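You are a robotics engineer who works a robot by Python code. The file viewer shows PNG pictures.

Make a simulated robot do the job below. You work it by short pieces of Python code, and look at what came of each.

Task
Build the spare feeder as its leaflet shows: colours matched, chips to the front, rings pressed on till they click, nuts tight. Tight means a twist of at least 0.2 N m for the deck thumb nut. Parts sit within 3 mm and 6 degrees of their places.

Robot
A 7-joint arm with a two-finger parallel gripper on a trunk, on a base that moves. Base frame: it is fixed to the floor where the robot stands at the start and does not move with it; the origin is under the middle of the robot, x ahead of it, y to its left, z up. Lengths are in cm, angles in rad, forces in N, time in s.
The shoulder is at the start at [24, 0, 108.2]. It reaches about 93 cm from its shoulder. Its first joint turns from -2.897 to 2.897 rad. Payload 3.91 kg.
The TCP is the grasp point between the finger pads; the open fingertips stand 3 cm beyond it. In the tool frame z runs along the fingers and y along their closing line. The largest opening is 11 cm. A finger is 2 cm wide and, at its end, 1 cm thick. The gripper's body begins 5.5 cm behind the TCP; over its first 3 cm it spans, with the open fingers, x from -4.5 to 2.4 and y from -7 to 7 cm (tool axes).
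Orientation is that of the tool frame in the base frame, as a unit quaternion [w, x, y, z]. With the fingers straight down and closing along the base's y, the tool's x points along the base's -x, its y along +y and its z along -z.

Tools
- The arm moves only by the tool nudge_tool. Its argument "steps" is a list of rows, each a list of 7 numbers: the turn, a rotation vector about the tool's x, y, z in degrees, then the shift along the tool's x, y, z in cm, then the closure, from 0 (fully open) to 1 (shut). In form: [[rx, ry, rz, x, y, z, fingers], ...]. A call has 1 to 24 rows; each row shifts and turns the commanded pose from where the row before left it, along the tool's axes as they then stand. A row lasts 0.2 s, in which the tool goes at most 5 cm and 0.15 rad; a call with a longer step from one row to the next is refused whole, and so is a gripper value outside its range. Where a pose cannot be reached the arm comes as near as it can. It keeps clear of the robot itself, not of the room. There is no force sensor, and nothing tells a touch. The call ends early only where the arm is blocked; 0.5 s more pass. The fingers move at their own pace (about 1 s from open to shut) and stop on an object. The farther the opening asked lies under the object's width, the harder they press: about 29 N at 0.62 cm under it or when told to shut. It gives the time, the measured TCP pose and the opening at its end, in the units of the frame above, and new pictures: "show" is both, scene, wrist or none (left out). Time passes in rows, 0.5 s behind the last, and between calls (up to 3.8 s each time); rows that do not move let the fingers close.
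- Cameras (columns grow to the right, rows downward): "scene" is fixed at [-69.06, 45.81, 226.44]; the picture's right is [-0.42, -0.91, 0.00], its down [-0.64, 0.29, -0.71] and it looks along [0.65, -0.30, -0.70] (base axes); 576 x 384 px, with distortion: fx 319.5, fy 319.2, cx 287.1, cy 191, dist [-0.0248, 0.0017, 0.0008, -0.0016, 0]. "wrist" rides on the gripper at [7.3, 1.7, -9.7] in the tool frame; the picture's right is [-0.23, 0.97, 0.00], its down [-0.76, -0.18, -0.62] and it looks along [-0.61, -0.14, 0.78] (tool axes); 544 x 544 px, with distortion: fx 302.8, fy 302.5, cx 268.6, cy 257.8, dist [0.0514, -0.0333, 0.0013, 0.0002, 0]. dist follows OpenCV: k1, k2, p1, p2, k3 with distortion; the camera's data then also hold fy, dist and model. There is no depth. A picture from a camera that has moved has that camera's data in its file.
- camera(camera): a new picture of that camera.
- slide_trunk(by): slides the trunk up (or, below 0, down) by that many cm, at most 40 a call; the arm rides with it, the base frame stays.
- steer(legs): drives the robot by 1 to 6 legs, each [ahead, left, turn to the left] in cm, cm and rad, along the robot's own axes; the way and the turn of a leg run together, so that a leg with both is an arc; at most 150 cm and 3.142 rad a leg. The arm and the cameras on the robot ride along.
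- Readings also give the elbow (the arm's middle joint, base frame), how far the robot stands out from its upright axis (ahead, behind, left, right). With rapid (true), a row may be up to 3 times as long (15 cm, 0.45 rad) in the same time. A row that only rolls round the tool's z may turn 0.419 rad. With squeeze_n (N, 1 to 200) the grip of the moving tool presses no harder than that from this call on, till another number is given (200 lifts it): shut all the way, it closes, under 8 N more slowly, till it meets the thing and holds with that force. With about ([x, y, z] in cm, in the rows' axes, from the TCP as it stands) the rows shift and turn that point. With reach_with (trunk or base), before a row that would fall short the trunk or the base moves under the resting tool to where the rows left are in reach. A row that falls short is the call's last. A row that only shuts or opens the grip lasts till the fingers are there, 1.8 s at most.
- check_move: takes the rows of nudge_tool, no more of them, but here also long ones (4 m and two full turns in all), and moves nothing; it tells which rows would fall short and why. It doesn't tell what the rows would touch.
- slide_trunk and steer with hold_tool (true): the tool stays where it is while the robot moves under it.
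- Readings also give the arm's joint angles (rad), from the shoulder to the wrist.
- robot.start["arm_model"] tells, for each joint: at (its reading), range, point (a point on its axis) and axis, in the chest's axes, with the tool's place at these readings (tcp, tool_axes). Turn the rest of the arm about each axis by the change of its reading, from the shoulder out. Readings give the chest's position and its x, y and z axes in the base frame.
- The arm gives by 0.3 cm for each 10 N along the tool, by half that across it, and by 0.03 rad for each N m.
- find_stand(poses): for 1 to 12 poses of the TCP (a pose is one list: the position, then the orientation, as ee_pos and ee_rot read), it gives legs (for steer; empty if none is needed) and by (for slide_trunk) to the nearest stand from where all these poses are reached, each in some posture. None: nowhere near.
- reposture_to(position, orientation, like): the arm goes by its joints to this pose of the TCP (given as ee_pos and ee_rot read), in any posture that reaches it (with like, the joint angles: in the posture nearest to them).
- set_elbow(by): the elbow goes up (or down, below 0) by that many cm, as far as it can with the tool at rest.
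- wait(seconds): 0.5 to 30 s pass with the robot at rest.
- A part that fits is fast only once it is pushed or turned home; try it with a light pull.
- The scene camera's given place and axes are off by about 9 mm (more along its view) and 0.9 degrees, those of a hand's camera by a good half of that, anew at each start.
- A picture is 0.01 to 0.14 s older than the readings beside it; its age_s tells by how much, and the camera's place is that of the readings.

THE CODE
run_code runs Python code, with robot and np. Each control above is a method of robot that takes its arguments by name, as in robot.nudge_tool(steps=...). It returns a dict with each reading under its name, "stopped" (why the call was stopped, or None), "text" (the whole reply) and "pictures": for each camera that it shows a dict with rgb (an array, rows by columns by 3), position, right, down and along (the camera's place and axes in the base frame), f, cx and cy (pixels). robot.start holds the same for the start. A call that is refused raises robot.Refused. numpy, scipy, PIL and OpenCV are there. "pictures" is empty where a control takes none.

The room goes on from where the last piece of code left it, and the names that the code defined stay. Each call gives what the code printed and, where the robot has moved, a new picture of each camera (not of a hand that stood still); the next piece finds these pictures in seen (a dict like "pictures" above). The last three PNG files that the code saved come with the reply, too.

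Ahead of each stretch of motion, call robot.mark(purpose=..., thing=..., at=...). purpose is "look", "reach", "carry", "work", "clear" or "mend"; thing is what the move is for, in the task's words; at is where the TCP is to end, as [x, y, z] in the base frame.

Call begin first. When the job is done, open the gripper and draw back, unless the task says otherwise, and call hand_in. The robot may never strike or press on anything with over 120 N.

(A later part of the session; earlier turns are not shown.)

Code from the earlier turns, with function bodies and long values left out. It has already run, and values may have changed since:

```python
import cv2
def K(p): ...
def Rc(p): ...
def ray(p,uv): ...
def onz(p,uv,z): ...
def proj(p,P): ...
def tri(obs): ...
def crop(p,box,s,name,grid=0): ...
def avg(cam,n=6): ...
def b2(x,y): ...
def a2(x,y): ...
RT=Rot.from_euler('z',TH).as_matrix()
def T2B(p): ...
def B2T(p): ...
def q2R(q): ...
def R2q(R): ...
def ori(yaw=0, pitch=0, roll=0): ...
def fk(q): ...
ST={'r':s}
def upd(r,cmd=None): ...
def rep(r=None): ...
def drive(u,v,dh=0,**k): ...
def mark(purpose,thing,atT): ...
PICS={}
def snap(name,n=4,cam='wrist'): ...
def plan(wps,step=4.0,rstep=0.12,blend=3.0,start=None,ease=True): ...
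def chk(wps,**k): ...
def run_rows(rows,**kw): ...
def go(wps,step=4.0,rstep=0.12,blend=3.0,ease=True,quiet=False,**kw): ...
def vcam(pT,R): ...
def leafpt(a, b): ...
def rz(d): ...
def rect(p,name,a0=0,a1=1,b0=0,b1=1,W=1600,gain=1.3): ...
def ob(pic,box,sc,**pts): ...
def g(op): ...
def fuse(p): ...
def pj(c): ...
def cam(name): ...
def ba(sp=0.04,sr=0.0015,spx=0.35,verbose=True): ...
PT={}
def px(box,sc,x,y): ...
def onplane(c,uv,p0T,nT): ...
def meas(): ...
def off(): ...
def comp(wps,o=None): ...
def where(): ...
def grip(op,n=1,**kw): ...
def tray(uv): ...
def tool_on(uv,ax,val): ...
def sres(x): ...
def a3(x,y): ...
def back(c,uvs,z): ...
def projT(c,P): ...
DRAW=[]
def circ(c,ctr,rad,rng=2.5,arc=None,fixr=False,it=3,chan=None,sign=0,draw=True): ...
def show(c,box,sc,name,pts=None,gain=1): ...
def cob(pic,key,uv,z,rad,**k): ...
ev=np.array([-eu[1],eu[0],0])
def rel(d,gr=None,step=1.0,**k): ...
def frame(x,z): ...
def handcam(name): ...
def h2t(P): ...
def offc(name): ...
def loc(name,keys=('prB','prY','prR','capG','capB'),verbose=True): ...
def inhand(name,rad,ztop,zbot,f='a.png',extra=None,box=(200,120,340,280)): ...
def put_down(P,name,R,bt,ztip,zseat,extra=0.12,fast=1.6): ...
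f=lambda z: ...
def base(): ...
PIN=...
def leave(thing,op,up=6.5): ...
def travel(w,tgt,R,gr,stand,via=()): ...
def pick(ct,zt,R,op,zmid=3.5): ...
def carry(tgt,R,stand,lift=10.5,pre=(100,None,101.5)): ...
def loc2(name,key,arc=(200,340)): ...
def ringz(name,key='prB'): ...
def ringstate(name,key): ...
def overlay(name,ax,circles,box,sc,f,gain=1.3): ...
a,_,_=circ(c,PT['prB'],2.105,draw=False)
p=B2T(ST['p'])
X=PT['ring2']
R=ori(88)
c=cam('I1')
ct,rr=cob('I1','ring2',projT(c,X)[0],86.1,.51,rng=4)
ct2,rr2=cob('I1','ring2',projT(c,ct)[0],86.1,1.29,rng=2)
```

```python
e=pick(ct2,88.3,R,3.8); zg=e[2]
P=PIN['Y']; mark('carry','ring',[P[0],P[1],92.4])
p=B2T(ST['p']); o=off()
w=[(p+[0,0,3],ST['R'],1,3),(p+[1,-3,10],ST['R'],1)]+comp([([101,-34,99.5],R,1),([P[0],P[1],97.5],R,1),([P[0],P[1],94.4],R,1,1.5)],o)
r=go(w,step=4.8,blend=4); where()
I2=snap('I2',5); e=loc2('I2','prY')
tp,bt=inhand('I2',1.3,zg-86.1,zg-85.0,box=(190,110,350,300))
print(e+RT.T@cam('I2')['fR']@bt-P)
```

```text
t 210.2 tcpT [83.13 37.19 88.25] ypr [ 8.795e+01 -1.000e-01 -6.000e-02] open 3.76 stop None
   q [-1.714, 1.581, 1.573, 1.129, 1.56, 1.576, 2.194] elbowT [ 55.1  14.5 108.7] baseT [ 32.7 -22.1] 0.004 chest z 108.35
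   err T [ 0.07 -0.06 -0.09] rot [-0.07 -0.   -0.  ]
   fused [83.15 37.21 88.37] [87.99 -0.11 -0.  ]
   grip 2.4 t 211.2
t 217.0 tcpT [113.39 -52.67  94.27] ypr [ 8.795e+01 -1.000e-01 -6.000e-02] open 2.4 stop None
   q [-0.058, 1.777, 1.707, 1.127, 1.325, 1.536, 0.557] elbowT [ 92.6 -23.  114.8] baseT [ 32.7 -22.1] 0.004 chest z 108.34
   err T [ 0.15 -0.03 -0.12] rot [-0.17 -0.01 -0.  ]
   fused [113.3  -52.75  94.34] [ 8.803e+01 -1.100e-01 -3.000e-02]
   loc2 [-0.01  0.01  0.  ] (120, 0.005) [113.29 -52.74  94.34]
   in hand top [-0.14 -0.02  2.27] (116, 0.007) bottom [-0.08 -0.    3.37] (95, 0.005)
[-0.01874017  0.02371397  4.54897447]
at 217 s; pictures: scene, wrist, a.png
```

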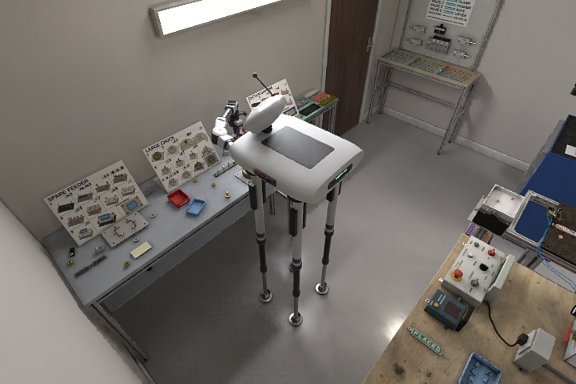

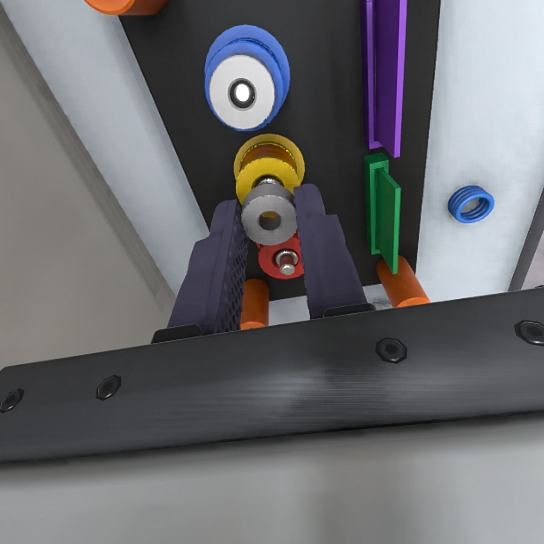

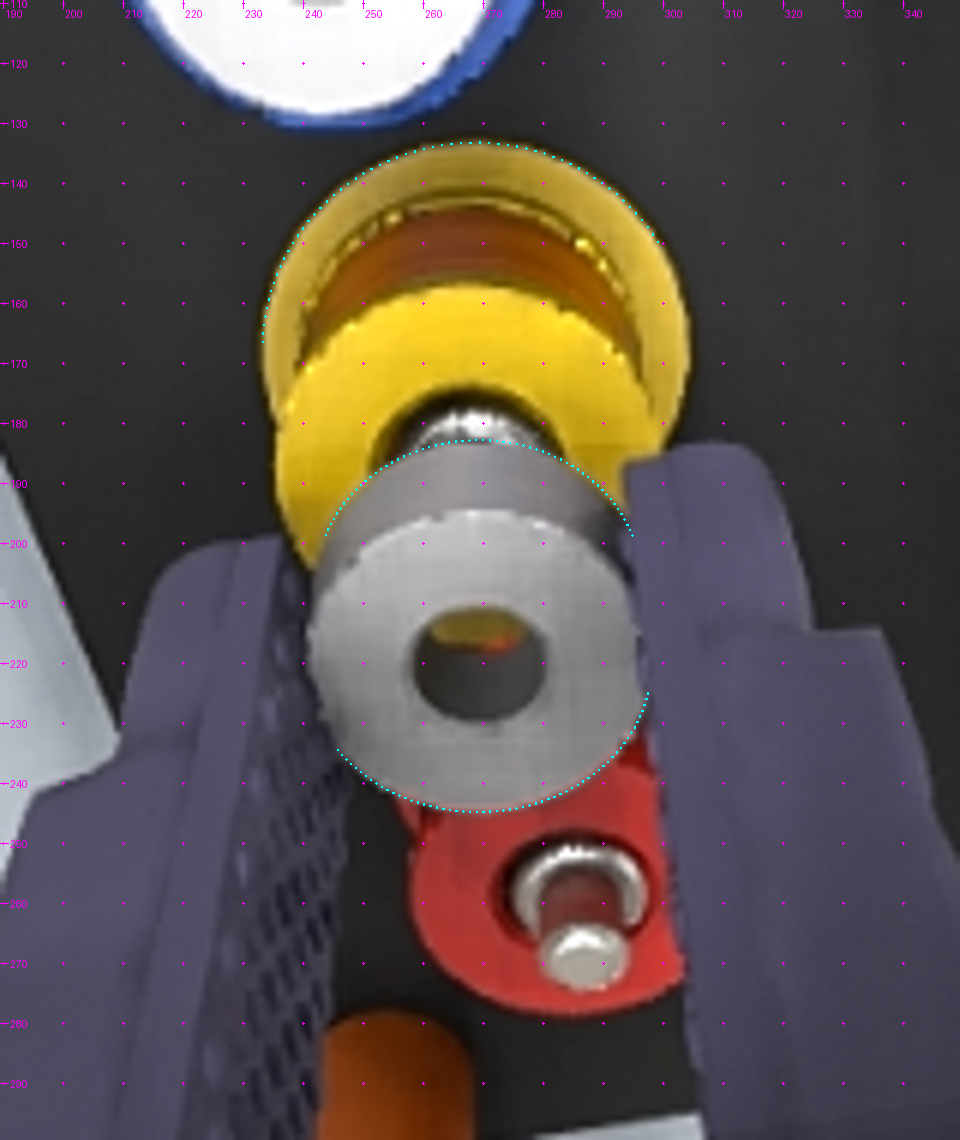

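```python
def press_ring(key,pre,dv=(0,0),z0=None):
    P=PT[key]; mark('work','ring',[P[0],P[1],92.3])
    p=B2T(ST['p'])+[dv[0],dv[1],0]; R=ST['R']; D=z0-92.45
    r=go([(p+[0,0,-(D-1.1)],R,1,.7),(p+[0,0,-(D+.95)],R,1,.35)],blend=0,ease=False); where()
    snap(pre+'a',3); loc2(pre+'a',key); za=ringstate(pre+'a',key); show(cam(pre+'a'),(210,130,330,270),5,'a.png',gain=1.3)
    if abs(za-90.25)>.15: print('not home'); return False
    r=rel([0,0,1.3],step=.45,squeeze_n=5); where()
    snap(pre+'b',3); loc2(pre+'b',key); zb=ringstate(pre+'b',key); show(cam(pre+'b'),(210,130,330,270),5,'b.png',gain=1.3)
    return abs(zb-za)<.12
print(press_ring('prY','I3',z0=94.34))
```

```text
t 218.7 tcpT [113.31 -52.64  92.36] ypr [87.86 -0.38 -0.26] open 2.4 stop None
   q [-0.061, 1.747, 1.724, 1.138, 1.346, 1.503, 0.557] elbowT [ 92.6 -23.  114. ] baseT [ 32.7 -22.1] 0.004 chest z 108.3
   err T [0.08 0.01 0.81] rot [-0.46 -0.19 -0.1 ]
   fused [113.27 -52.65  92.35] [87.85 -0.32 -0.21]
   loc2 [ 0.04 -0.05  0.  ] (120, 0.005) [113.31 -52.71  92.35]
   ring top z 90.24 r 0.516 (105, 0.005)
t 220.1 tcpT [113.34 -52.54  92.72] ypr [ 8.77e+01 -9.00e-02 -6.00e-02] open 2.48 stop None
   q [-0.065, 1.756, 1.719, 1.141, 1.34, 1.513, 0.555] elbowT [ 92.5 -22.9 114.4] baseT [ 32.7 -22.1] 0.004 chest z 108.29
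   err T [ 0.1   0.11 -0.13] rot [-0.17 -0.   -0.26]
   fused [113.3  -52.52  92.7 ] [ 8.777e+01 -7.000e-02 -9.000e-02]
   loc2 [-0.   -0.08  0.  ] (120, 0.005) [113.3 -52.6  92.7]
   ring top z 89.89 r 0.443 (57, 0.014)
False
at 220 s; pictures: scene, wrist, a.png, b.png
```

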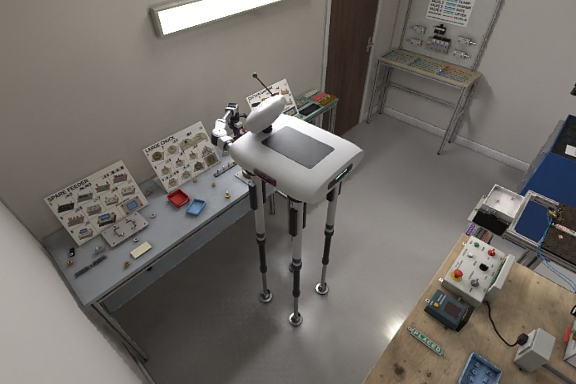

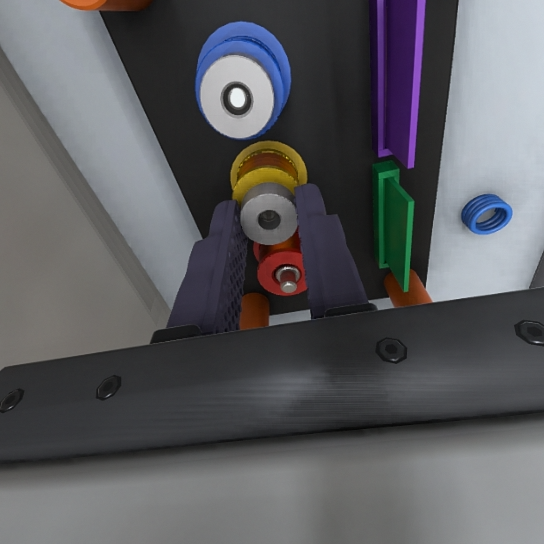

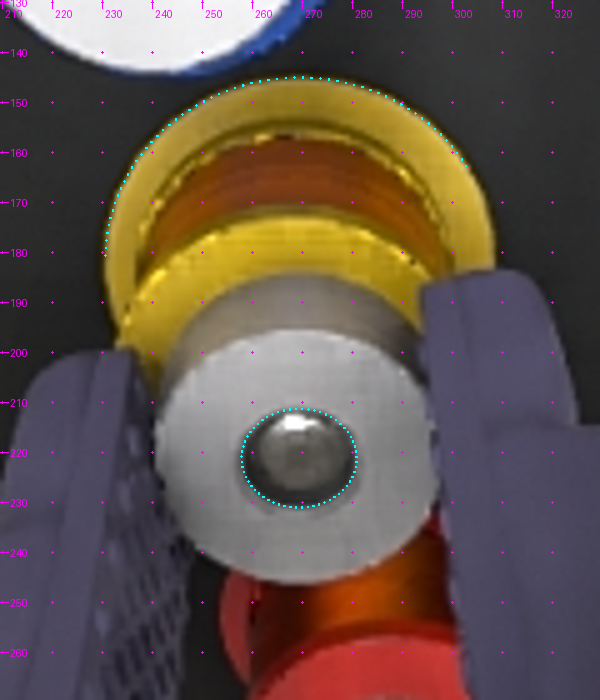

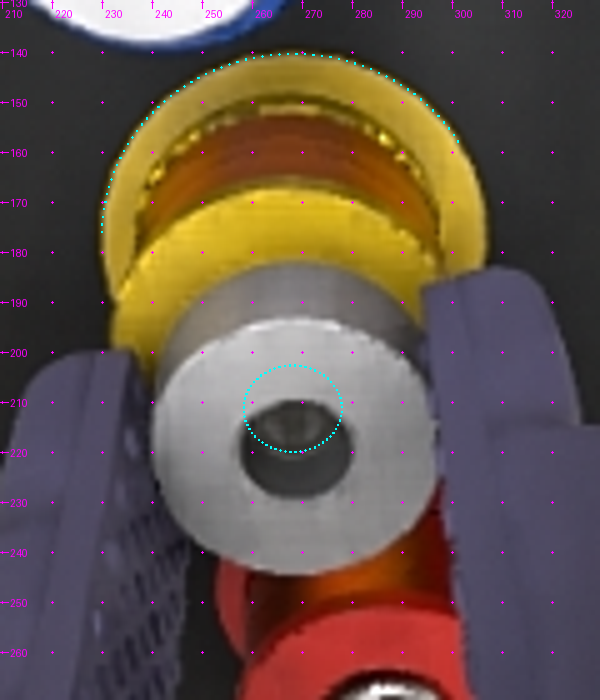

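```python
def handz(name,key,arc=(185,355)):
    """pose of the hand from the printed ring and the slot-free marks: scale gives height"""
    c=cam(name); ct,r_,q=circ(c,PT[key],2.105,rng=3,arc=arc,draw=False)
    h=c['position'][2]-PT[key][2]; return B2T(c['fe'])[2]+h*(2.105/r_-1)
mark('mend','ring',[P[0],P[1],93.8])
grip(0,squeeze_n=200)
r=rel([0,-.05,1.1],step=.55); where()
I4=snap('I4',5); e=loc2('I4','prY'); print(handz('I4','prY'))
tp,bt=inhand('I4',1.3,2.2,3.3,box=(210,130,330,270))
print(e+RT.T@cam('I4')['fR']@bt-P)
for n in ['H4','H5','H6','H7']: print(n,round(handz(n,'prB'),2),B2T(cam(n)['fe'])[2].round(2))
for n in ['I2','I3a','I3b']: print(n,round(handz(n,'prY'),2),B2T(cam(n)['fe'])[2].round(2))
```

```text
grip 2.4 t 220.7
t 222.0 tcpT [113.33 -52.59  93.81] ypr [ 8.77e+01 -9.00e-02 -6.00e-02] open 2.4 stop None
   q [-0.061, 1.77, 1.71, 1.133, 1.332, 1.529, 0.559] elbowT [ 92.6 -23.  115.2] baseT [ 32.7 -22.1] 0.004 chest z 108.29
   err T [ 0.09  0.11 -0.14] rot [-0.17 -0.   -0.26]
   fused [113.33 -52.56  93.81] [ 8.775e+01 -9.000e-02 -4.000e-02]
   loc2 [-0.03 -0.11  0.  ] (120, 0.005) [113.3  -52.67  93.81]
93.80510073368778
   in hand top [-0.07 -0.02  2.2 ] (118, 0.008) bottom [ 0.02 -0.01  3.3 ] (113, 0.006)
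[-0.00798169 -0.00897473  4.08263832]
H4 93.52 93.49
H5 92.4 92.4
H6 92.26 92.12
H7 92.41 92.39
I2 94.38 94.34
I3a 92.29 92.35
I3b 92.72 92.7
at 222 s; pictures: scene, wrist, a.png
```

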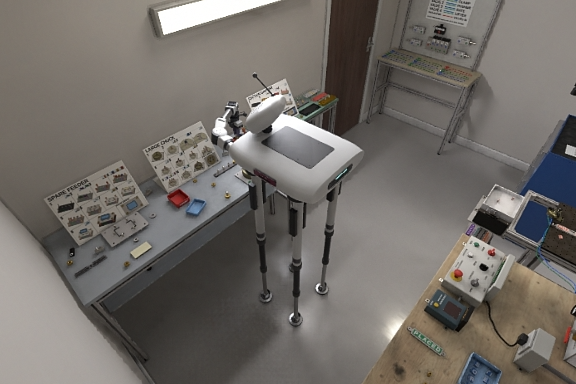

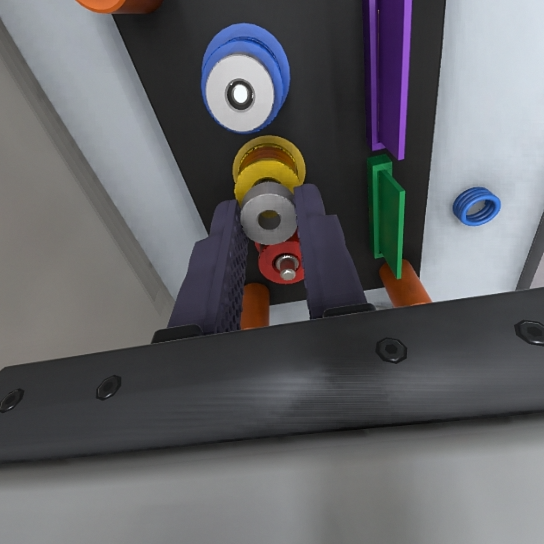

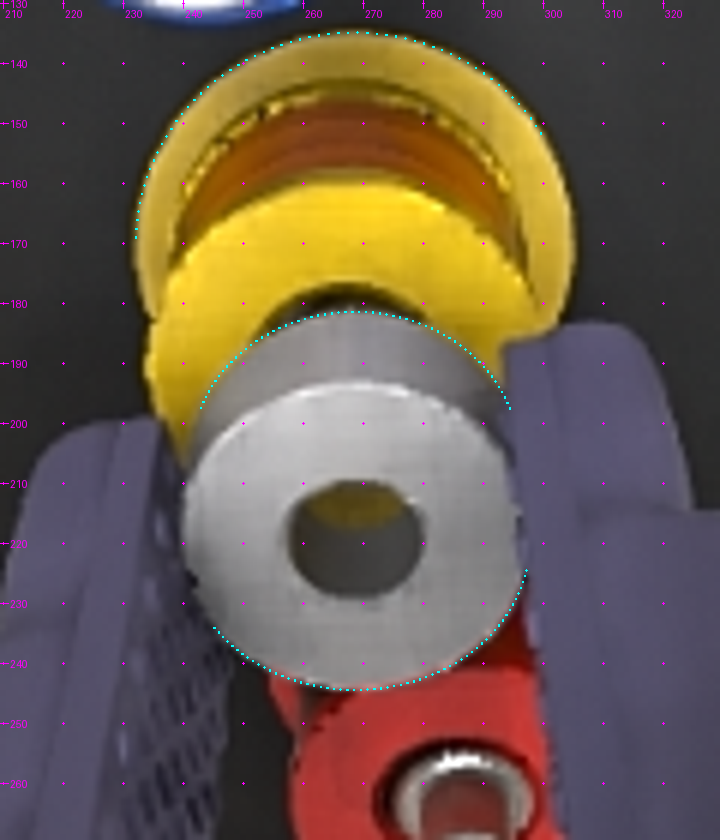

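```python
mark('work','ring',[P[0],P[1],92.4])
def probe(name,key,zfree):
    snap(name,2); c=cam(name); z=(handz(name,key)+B2T(c['fe'])[2])/2
    h=handcam(name); a,_,q=circ(h,[0,0,-2.2],.515,rng=4,draw=False); uv=projT(h,a)[0]
    ax,_,_=circ(c,PT[key],2.105,rng=3,arc=(200,340),fixr=True,draw=False); X=onplane(c,uv,ax,ev)
    print(name,'free z %.2f  z %.2f  force %.0f N  hole px %s  ring top %.2f'%(zfree,z,(z-zfree)/.03,uv.round(1),X[2]),q); return z
zf=93.81
for i,d in enumerate([.75,.3,.25,.25,.3]):
    r=rel([0,0,-d],step=.4,quiet=True); zf-=d; probe('I5%d'%i,'prY',zf)
crop(np.concatenate([PICS['I5%d'%i]['rgb'][140:255,228:310] for i in range(5)],1)*1.3,(0,0,410,115),3.7,'a.png')
```

```text
I50 free z 93.06  z 93.14  force 3 N  hole px [268.7 219.7]  ring top 90.94 (118, 0.003)
I51 free z 92.76  z 92.79  force 1 N  hole px [268.7 219.7]  ring top 90.63 (120, 0.006)
I52 free z 92.51  z 92.60  force 3 N  hole px [268.7 219.6]  ring top 90.45 (113, 0.007)
I53 free z 92.26  z 92.41  force 5 N  hole px [268.7 219.6]  ring top 90.26 (109, 0.006)
I54 free z 91.96  z 92.24  force 9 N  hole px [268.7 219.7]  ring top 90.17 (100, 0.006)
at 225 s; pictures: scene, wrist, a.png
```

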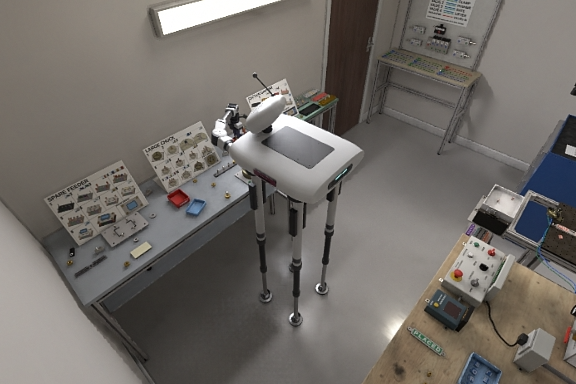

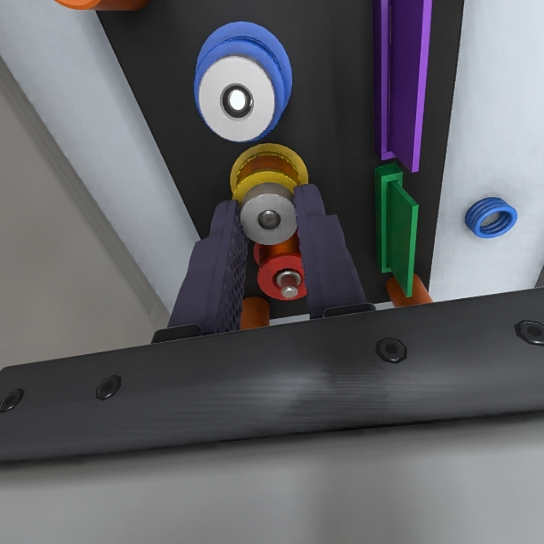

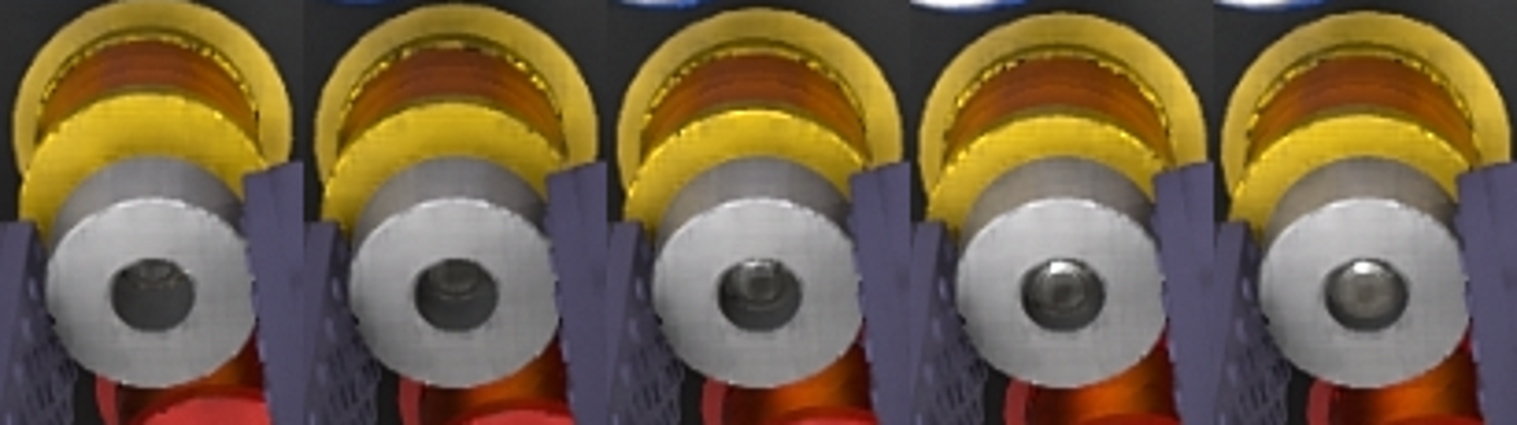

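```python
ns=['H5','H6','I3a','I53','I54']
crop(np.concatenate([PICS[n]['rgb'][138:255,244:294] for n in ns],1)*1.3,(0,0,250,117),6.2,'a.png')
import matplotlib; matplotlib.use('Agg'); import matplotlib.pyplot as plt
plt.figure(figsize=(14,7))
for n in ['I3a','I53','I54','H5','H6']:
    pr=PICS[n]['rgb'][135:255,266:271].mean((1,2)); plt.plot(np.arange(135,255),pr,label=n)
plt.legend();plt.grid();plt.xticks(range(135,255,5));plt.savefig('b.png')
```

```text
Traceback (most recent call last):
  File "code79", line 4, in <module>
    import matplotlib; matplotlib.use('Agg'); import matplotlib.pyplot as plt
    ^^^^^^^^^^^^^^^^^
ModuleNotFoundError: No module named 'matplotlib'
at 225 s; pictures: a.png
```

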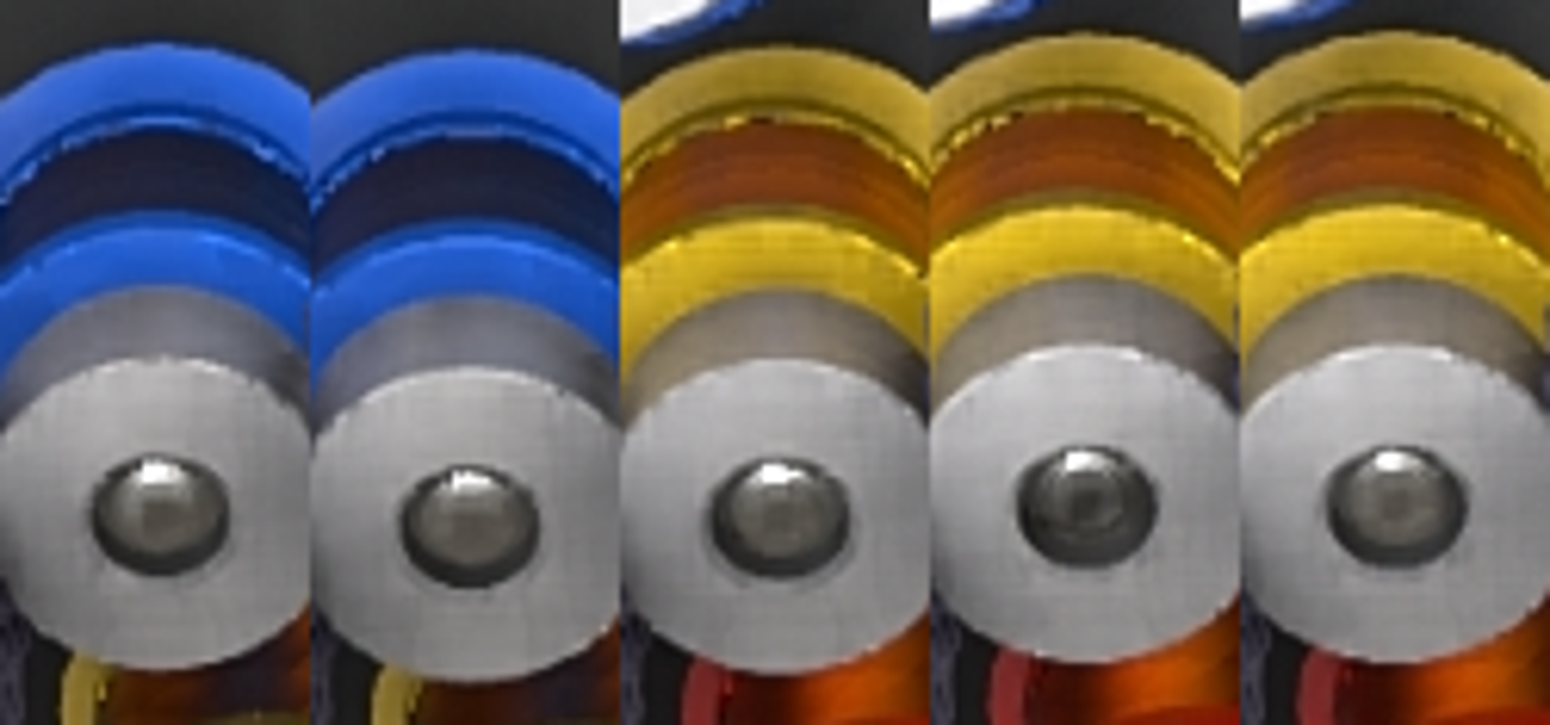

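```python
for i,d in enumerate([.3,.35]):
    r=rel([0,0,-d],step=.4,quiet=True); zf-=d; probe('I6%d'%i,'prY',zf); where()
ns=['I3a','I54','I60','I61']
crop(np.concatenate([PICS[n]['rgb'][138:255,244:294] for n in ns],1)*1.3,(0,0,200,117),7,'a.png')
```

```text
I60 free z 91.66  z 92.25  force 20 N  hole px [268.7 219.7]  ring top 90.17 (103, 0.007)
   fused [113.3  -52.53  92.19] [ 8.772e+01 -1.000e-01 -3.000e-02]
I61 free z 91.31  z 92.24  force 31 N  hole px [268.7 219.8]  ring top 90.17 (100, 0.006)
   fused [113.32 -52.58  92.17] [87.73 -0.17 -0.16]
at 225 s; pictures: scene, wrist, a.png
```

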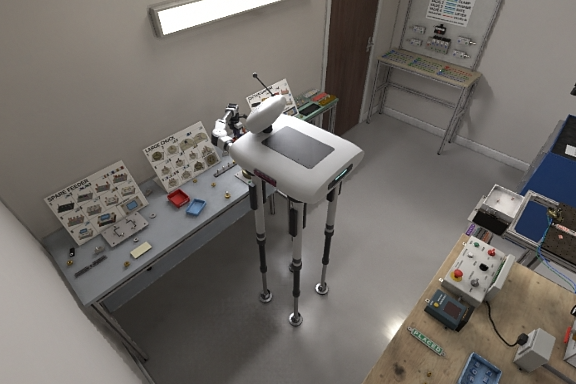

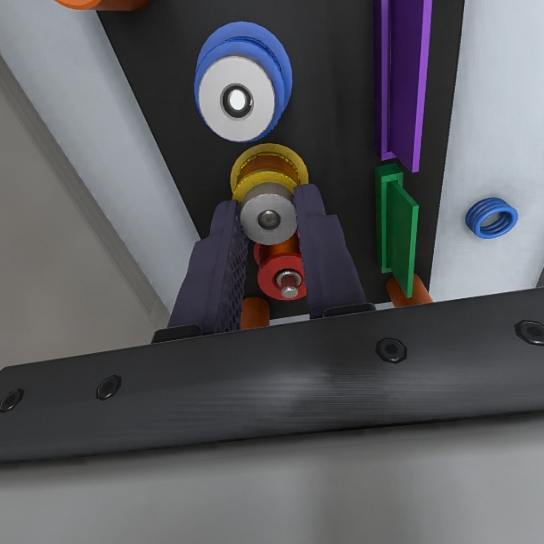

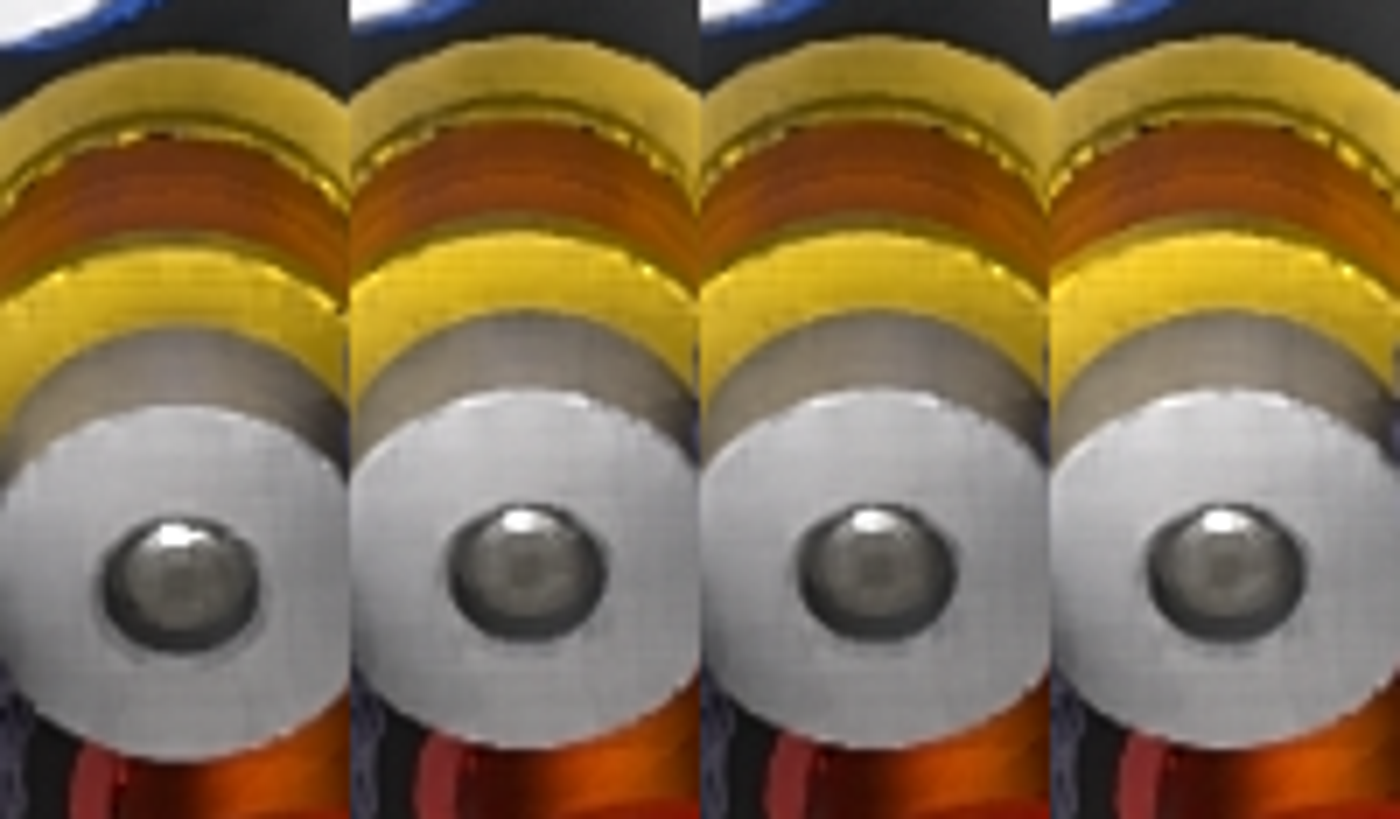

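```python
r=rel([0,0,1.05],step=.3,quiet=True); zf+=1.05; probe('I70','prY',zf); where()
ns=['I53','I61','I70']
crop(np.concatenate([PICS[n]['rgb'][138:255,244:294] for n in ns],1)*1.3,(0,0,150,117),7,'a.png')
def shift(n0,n1,box):
    x0,y0,x1,y1=box; A=PICS[n0]['rgb'].mean(2).astype(np.float32);B=PICS[n1]['rgb'].mean(2).astype(np.float32)
    W=np.array([[1,0,x0],[0,1,y0]],np.float32)
    cc,W=cv2.findTransformECC(A[y0:y1,x0:x1].copy(),B,W,cv2.MOTION_TRANSLATION,(3,100,1e-6),None,1); return (W[:,2]-[x0,y0]).round(2)
for a_,b_ in [('I53','I54'),('I54','I61'),('I61','I70')]: print(a_,b_,'coil',shift(a_,b_,(240,135,300,176)),'red',shift(a_,b_,(262,266,300,302)),'spring',shift(a_,b_,(455,190,525,250)),'ring',shift(a_,b_,(250,190,290,206)))
```

```text
I70 free z 92.36  z 92.23  force -4 N  hole px [268.7 219.9]  ring top 90.16 (102, 0.006)
   fused [113.32 -52.58  92.16] [87.72 -0.12 -0.2 ]
I53 I54 coil [ 0.03 -0.37] red [0.04 0.69] spring [1.34 0.26] ring [0.06 0.05]
I54 I61 coil [ 0.09 -0.01] red [-0.    0.13] spring [0.61 0.45] ring [-0.03  0.02]
I61 I70 coil [-0.02  0.17] red [0.02 0.1 ] spring [-0.05 -0.09] ring [0.05 0.17]
at 227 s; pictures: scene, wrist, a.png
```

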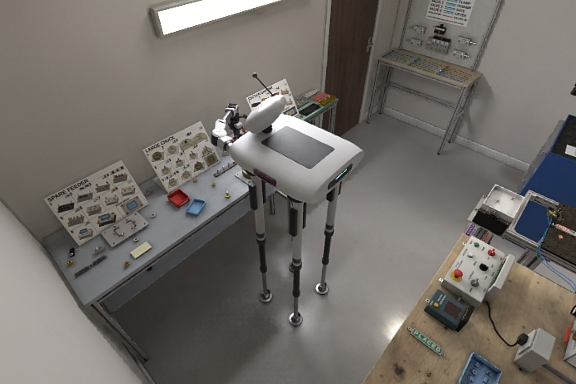

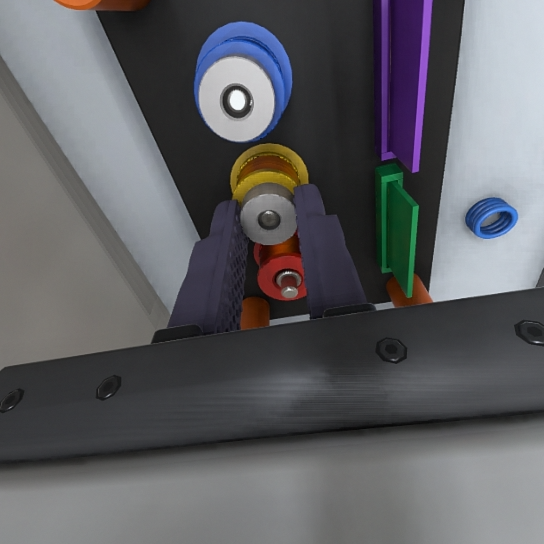

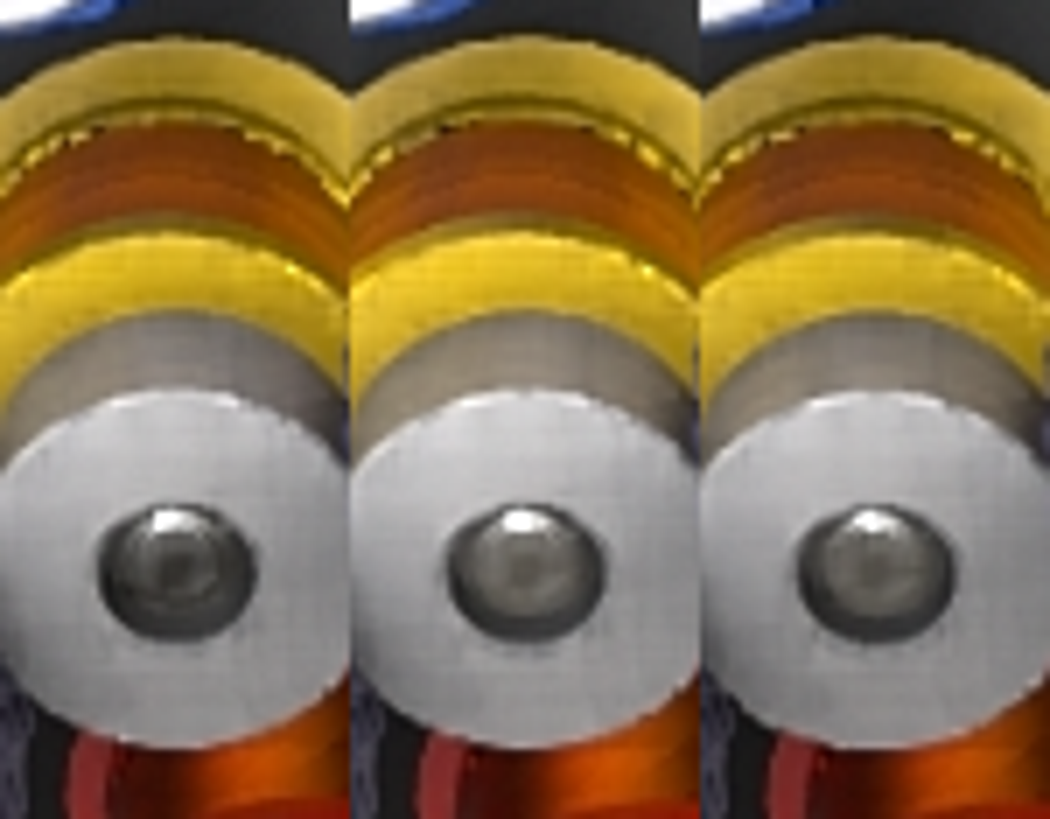

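```python
r=rel([0,0,.1],step=.3,quiet=True); zf+=.1
r=run_rows([[0,0,0,0,0,0,1]]) if False else r
probe('I71','prY',zf); where(); print(B2T(ST['p']))
for a_,b_ in [('I61','I71')]: print(a_,b_,'coil',shift(a_,b_,(240,135,300,176)),'red',shift(a_,b_,(262,266,300,302)),'spring',shift(a_,b_,(455,190,525,250)),'ring',shift(a_,b_,(250,190,290,206)))
```

```text
I71 free z 92.46  z 92.22  force -8 N  hole px [268.7 219.9]  ring top 90.16 (98, 0.007)
   fused [113.32 -52.58  92.16] [87.72 -0.09 -0.1 ]
[113.23415814 -52.6957284   92.59766181]
I61 I71 coil [-0.06  0.2 ] red [0.02 0.08] spring [-0.17 -0.16] ring [0.07 0.19]
at 227 s; pictures: scene, wrist
```

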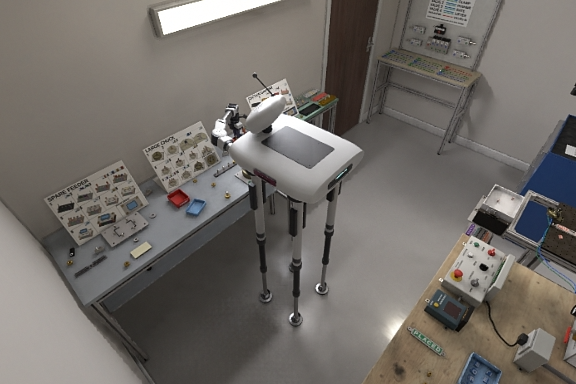

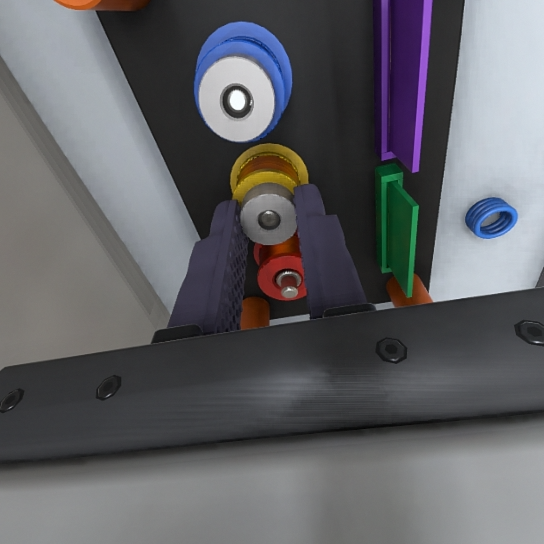

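```python
p=B2T(ST['p']); R=ST['R']; mark('clear','ring',p+[0,0,2])
rows,_=plan([(p+[0,0,-.22],R,1)]); run_rows(rows+[[0,0,0,0,0,0,g(3.6)]])
I8=snap('I8',5); loc2('I8','prY'); c=cam('I8')
for k in ['prB','prY']:
    a,ra,q=circ(c,np.r_[PT[k][:2],90.2],1.294,rng=2.5); b,rb,q2=circ(c,np.r_[PT[k][:2],90.2],.515,rng=2.5)
    hh=c['position'][2]-90.2; print(k,(a-PT[k]).round(2),round(ra,3),q,round(rb,3),'z by size',round(c['position'][2]-hh*1.294/ra,2))
show(c,(180,10,330,260),5,'a.png')
PB=PIN['B']; mark('reach','ring',[PB[0],PB[1],92.4]); o=offc('I8')
r=go(comp([([P[0],P[1],94.2],ori(88),g(3.6),1.2),([PB[0],PB[1],94.2],ori(88),g(3.6),2),([PB[0],PB[1],92.42],ori(88),g(3.6),1)],o),blend=1); where()
I9=snap('I9',4); loc2('I9','prB'); ringstate('I9','prB'); DRAW.clear()
```

```text
loc2 [ 0.01 -0.05  0.  ] (120, 0.005) [113.23 -52.75  92.32]
prB [ 0.07 -0.01  3.73] 1.305 (118, 0.006) 0.53 z by size 90.3
prY [0.02 0.06 3.77] 1.312 (113, 0.009) 0.513 z by size 90.36
t 229.7 tcpT [113.22 -57.47  92.55] ypr [ 8.827e+01 -3.000e-02 -1.600e-01] open 3.61 stop None
   q [0.077, 1.735, 1.73, 0.991, 1.347, 1.527, 0.555] elbowT [ 92.4 -28.  113.6] baseT [ 32.7 -22.1] 0.004 chest z 108.29
   err T [ 0.1  -0.04  0.07] rot [0.18 0.1  0.04]
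   fused [113.17 -57.4   92.43] [ 8.83e+01 -5.00e-02 -9.00e-02]
   loc2 [-0.07 -0.05  0.  ] (120, 0.005) [113.1  -57.45  92.43]
   ring top z 90.24 r 0.51 (101, 0.006)
at 230 s; pictures: scene, wrist, a.png
```

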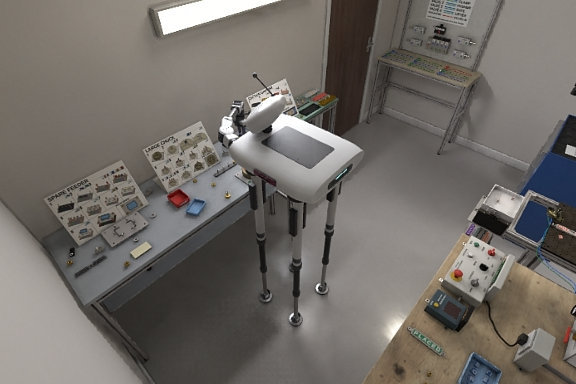

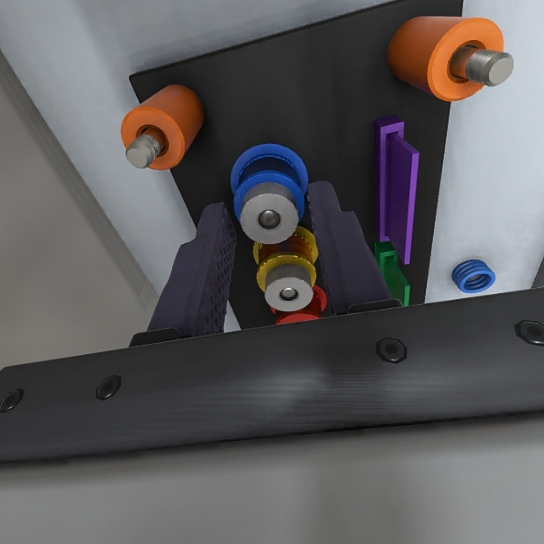

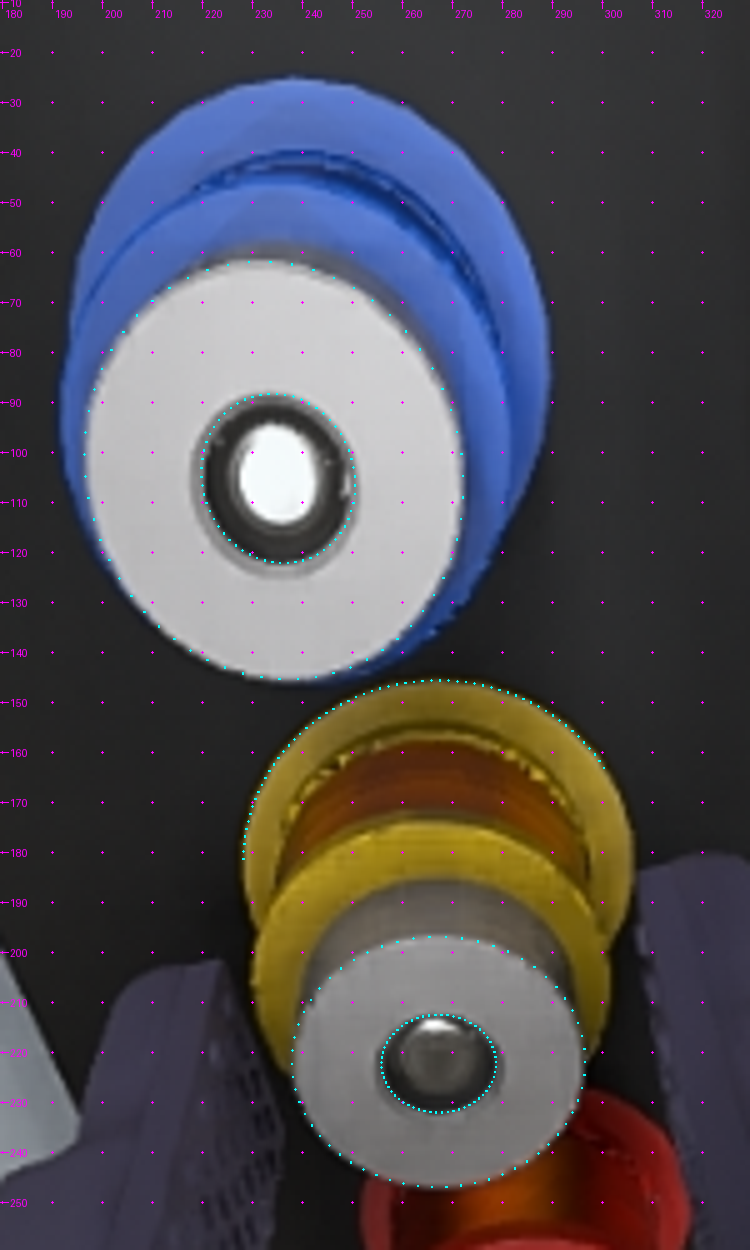

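```python
mark('work','ring',[PB[0],PB[1],92.5])
grip(0)
zf=probe('J0','prB',92.45); where()
r=rel([0,0,.28],step=.3,quiet=True); r=robot.wait(seconds=.5); ST['r']=r; zf+=.28; probe('J1','prB',zf); where()
print('coil',shift('J0','J1',(240,135,300,176)),'spring',shift('J0','J1',(445,250,505,298)),'ring',shift('J0','J1',(250,190,290,206)))
crop(np.concatenate([PICS[n]['rgb'][138:255,244:294] for n in ['I9','J0','J1']],1)*1.3,(0,0,150,117),7,'a.png')
```

```text
grip 2.39 t 230.4
J0 free z 92.45  z 92.45  force -0 N  hole px [269.1 219.5]  ring top 90.24 (97, 0.006)
   fused [113.18 -57.4   92.42] [ 8.82e+01 -5.00e-02 -7.00e-02]
J1 free z 92.73  z 92.45  force -9 N  hole px [269.1 219.5]  ring top 90.24 (97, 0.007)
   fused [113.18 -57.4   92.42] [ 8.828e+01 -2.000e-02  3.000e-02]
coil [-0.02 -0.02] spring [-0.18 -0.09] ring [0.05 0.01]
at 231 s; pictures: scene, wrist, a.png
```

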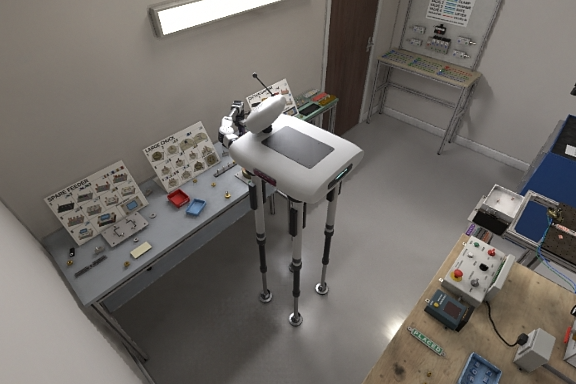

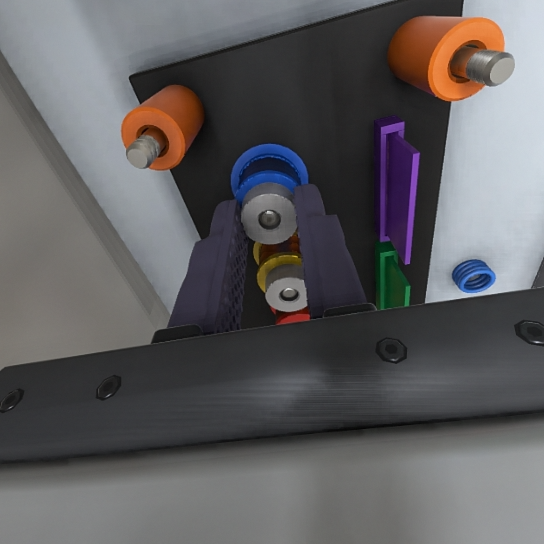

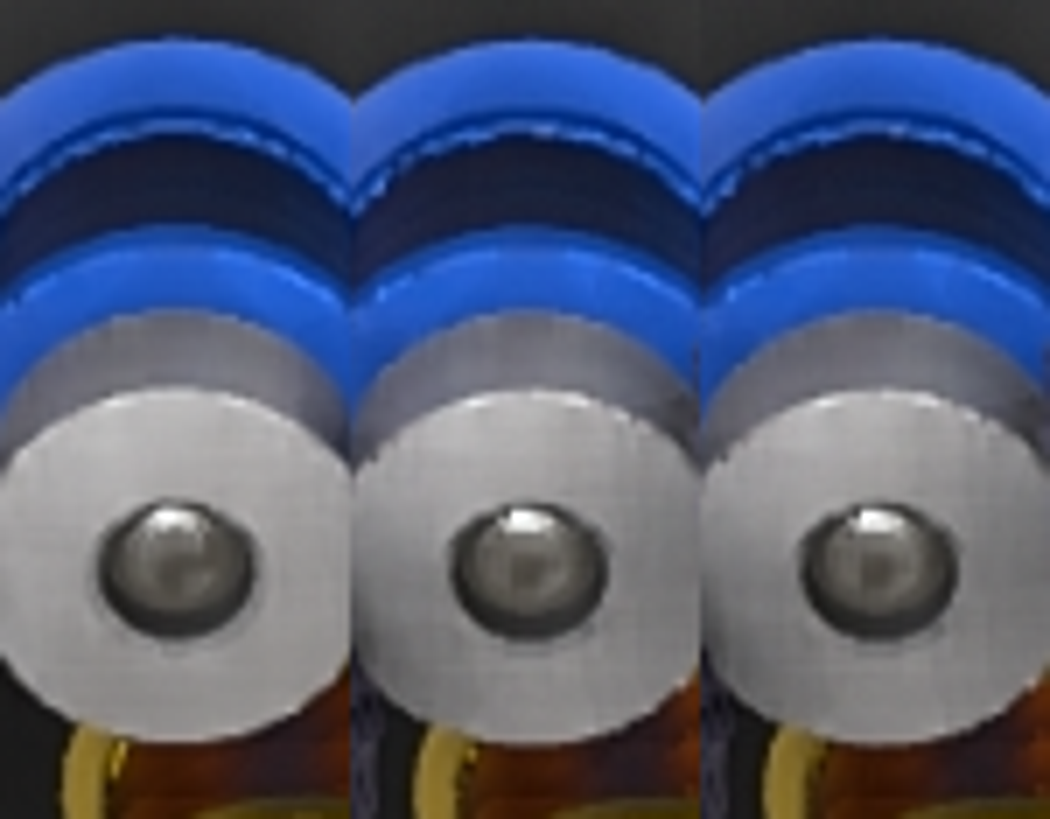

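```python
p=B2T(ST['p']); R=ST['R']; mark('clear','ring',p+[0,0,6])
rows,_=plan([(p+[0,0,-.28],R,1)]); run_rows(rows+[[0,0,0,0,0,0,g(3.8)]])
X=PT['ring1']; R=ori(88)
mark('reach','ring',[X[0],X[1],88.3])
r=travel([(p+[0,0,5.5],ST['R'],g(3.8),3.5)],[X[0],X[1]-1,96.5],R,g(3.8),(33,-14.5),via=[([100,-40,99.5],R,g(3.8))])
K1=snap('K1',5); c=cam('K1')
ct,rr=cob('K1','ring1',projT(c,X)[0],86.1,.51,rng=4)
ct2,rr2=cob('K1','ring1',projT(c,ct)[0],86.1,1.29,rng=2)
show(c,(0,0,544,340),2.7,'a.png')
```

```text
t 237.5 tcpT [87.8  36.56 96.66] ypr [88.11 -0.    0.  ] open 3.79 stop None
   q [-1.581, 1.696, 1.524, 0.993, 1.489, 1.679, 2.187] elbowT [ 59.8  13.4 113. ] baseT [ 32.7 -22.1] 0.004 chest z 108.29
   err T [-0.08 -0.04  0.16] rot [ 0.   -0.    0.11]
t 239.1 tcpT [88.5  44.   96.58] ypr [ 8.811e+01 -1.000e-01 -6.000e-02] open 3.79 stop None
   q [-1.58, 1.695, 1.525, 0.993, 1.491, 1.677, 2.185] elbowT [ 60.5  21.5 113. ] baseT [ 33.4 -14.2] -0.005 chest z 108.4
K1 ring1 [88.21 45.28 86.1 ] 0.513 (108, 0.009)
K1 ring1 [88.2 45.3 86.1] 1.303 (114, 0.008)
at 239 s; pictures: scene, wrist, a.png
```

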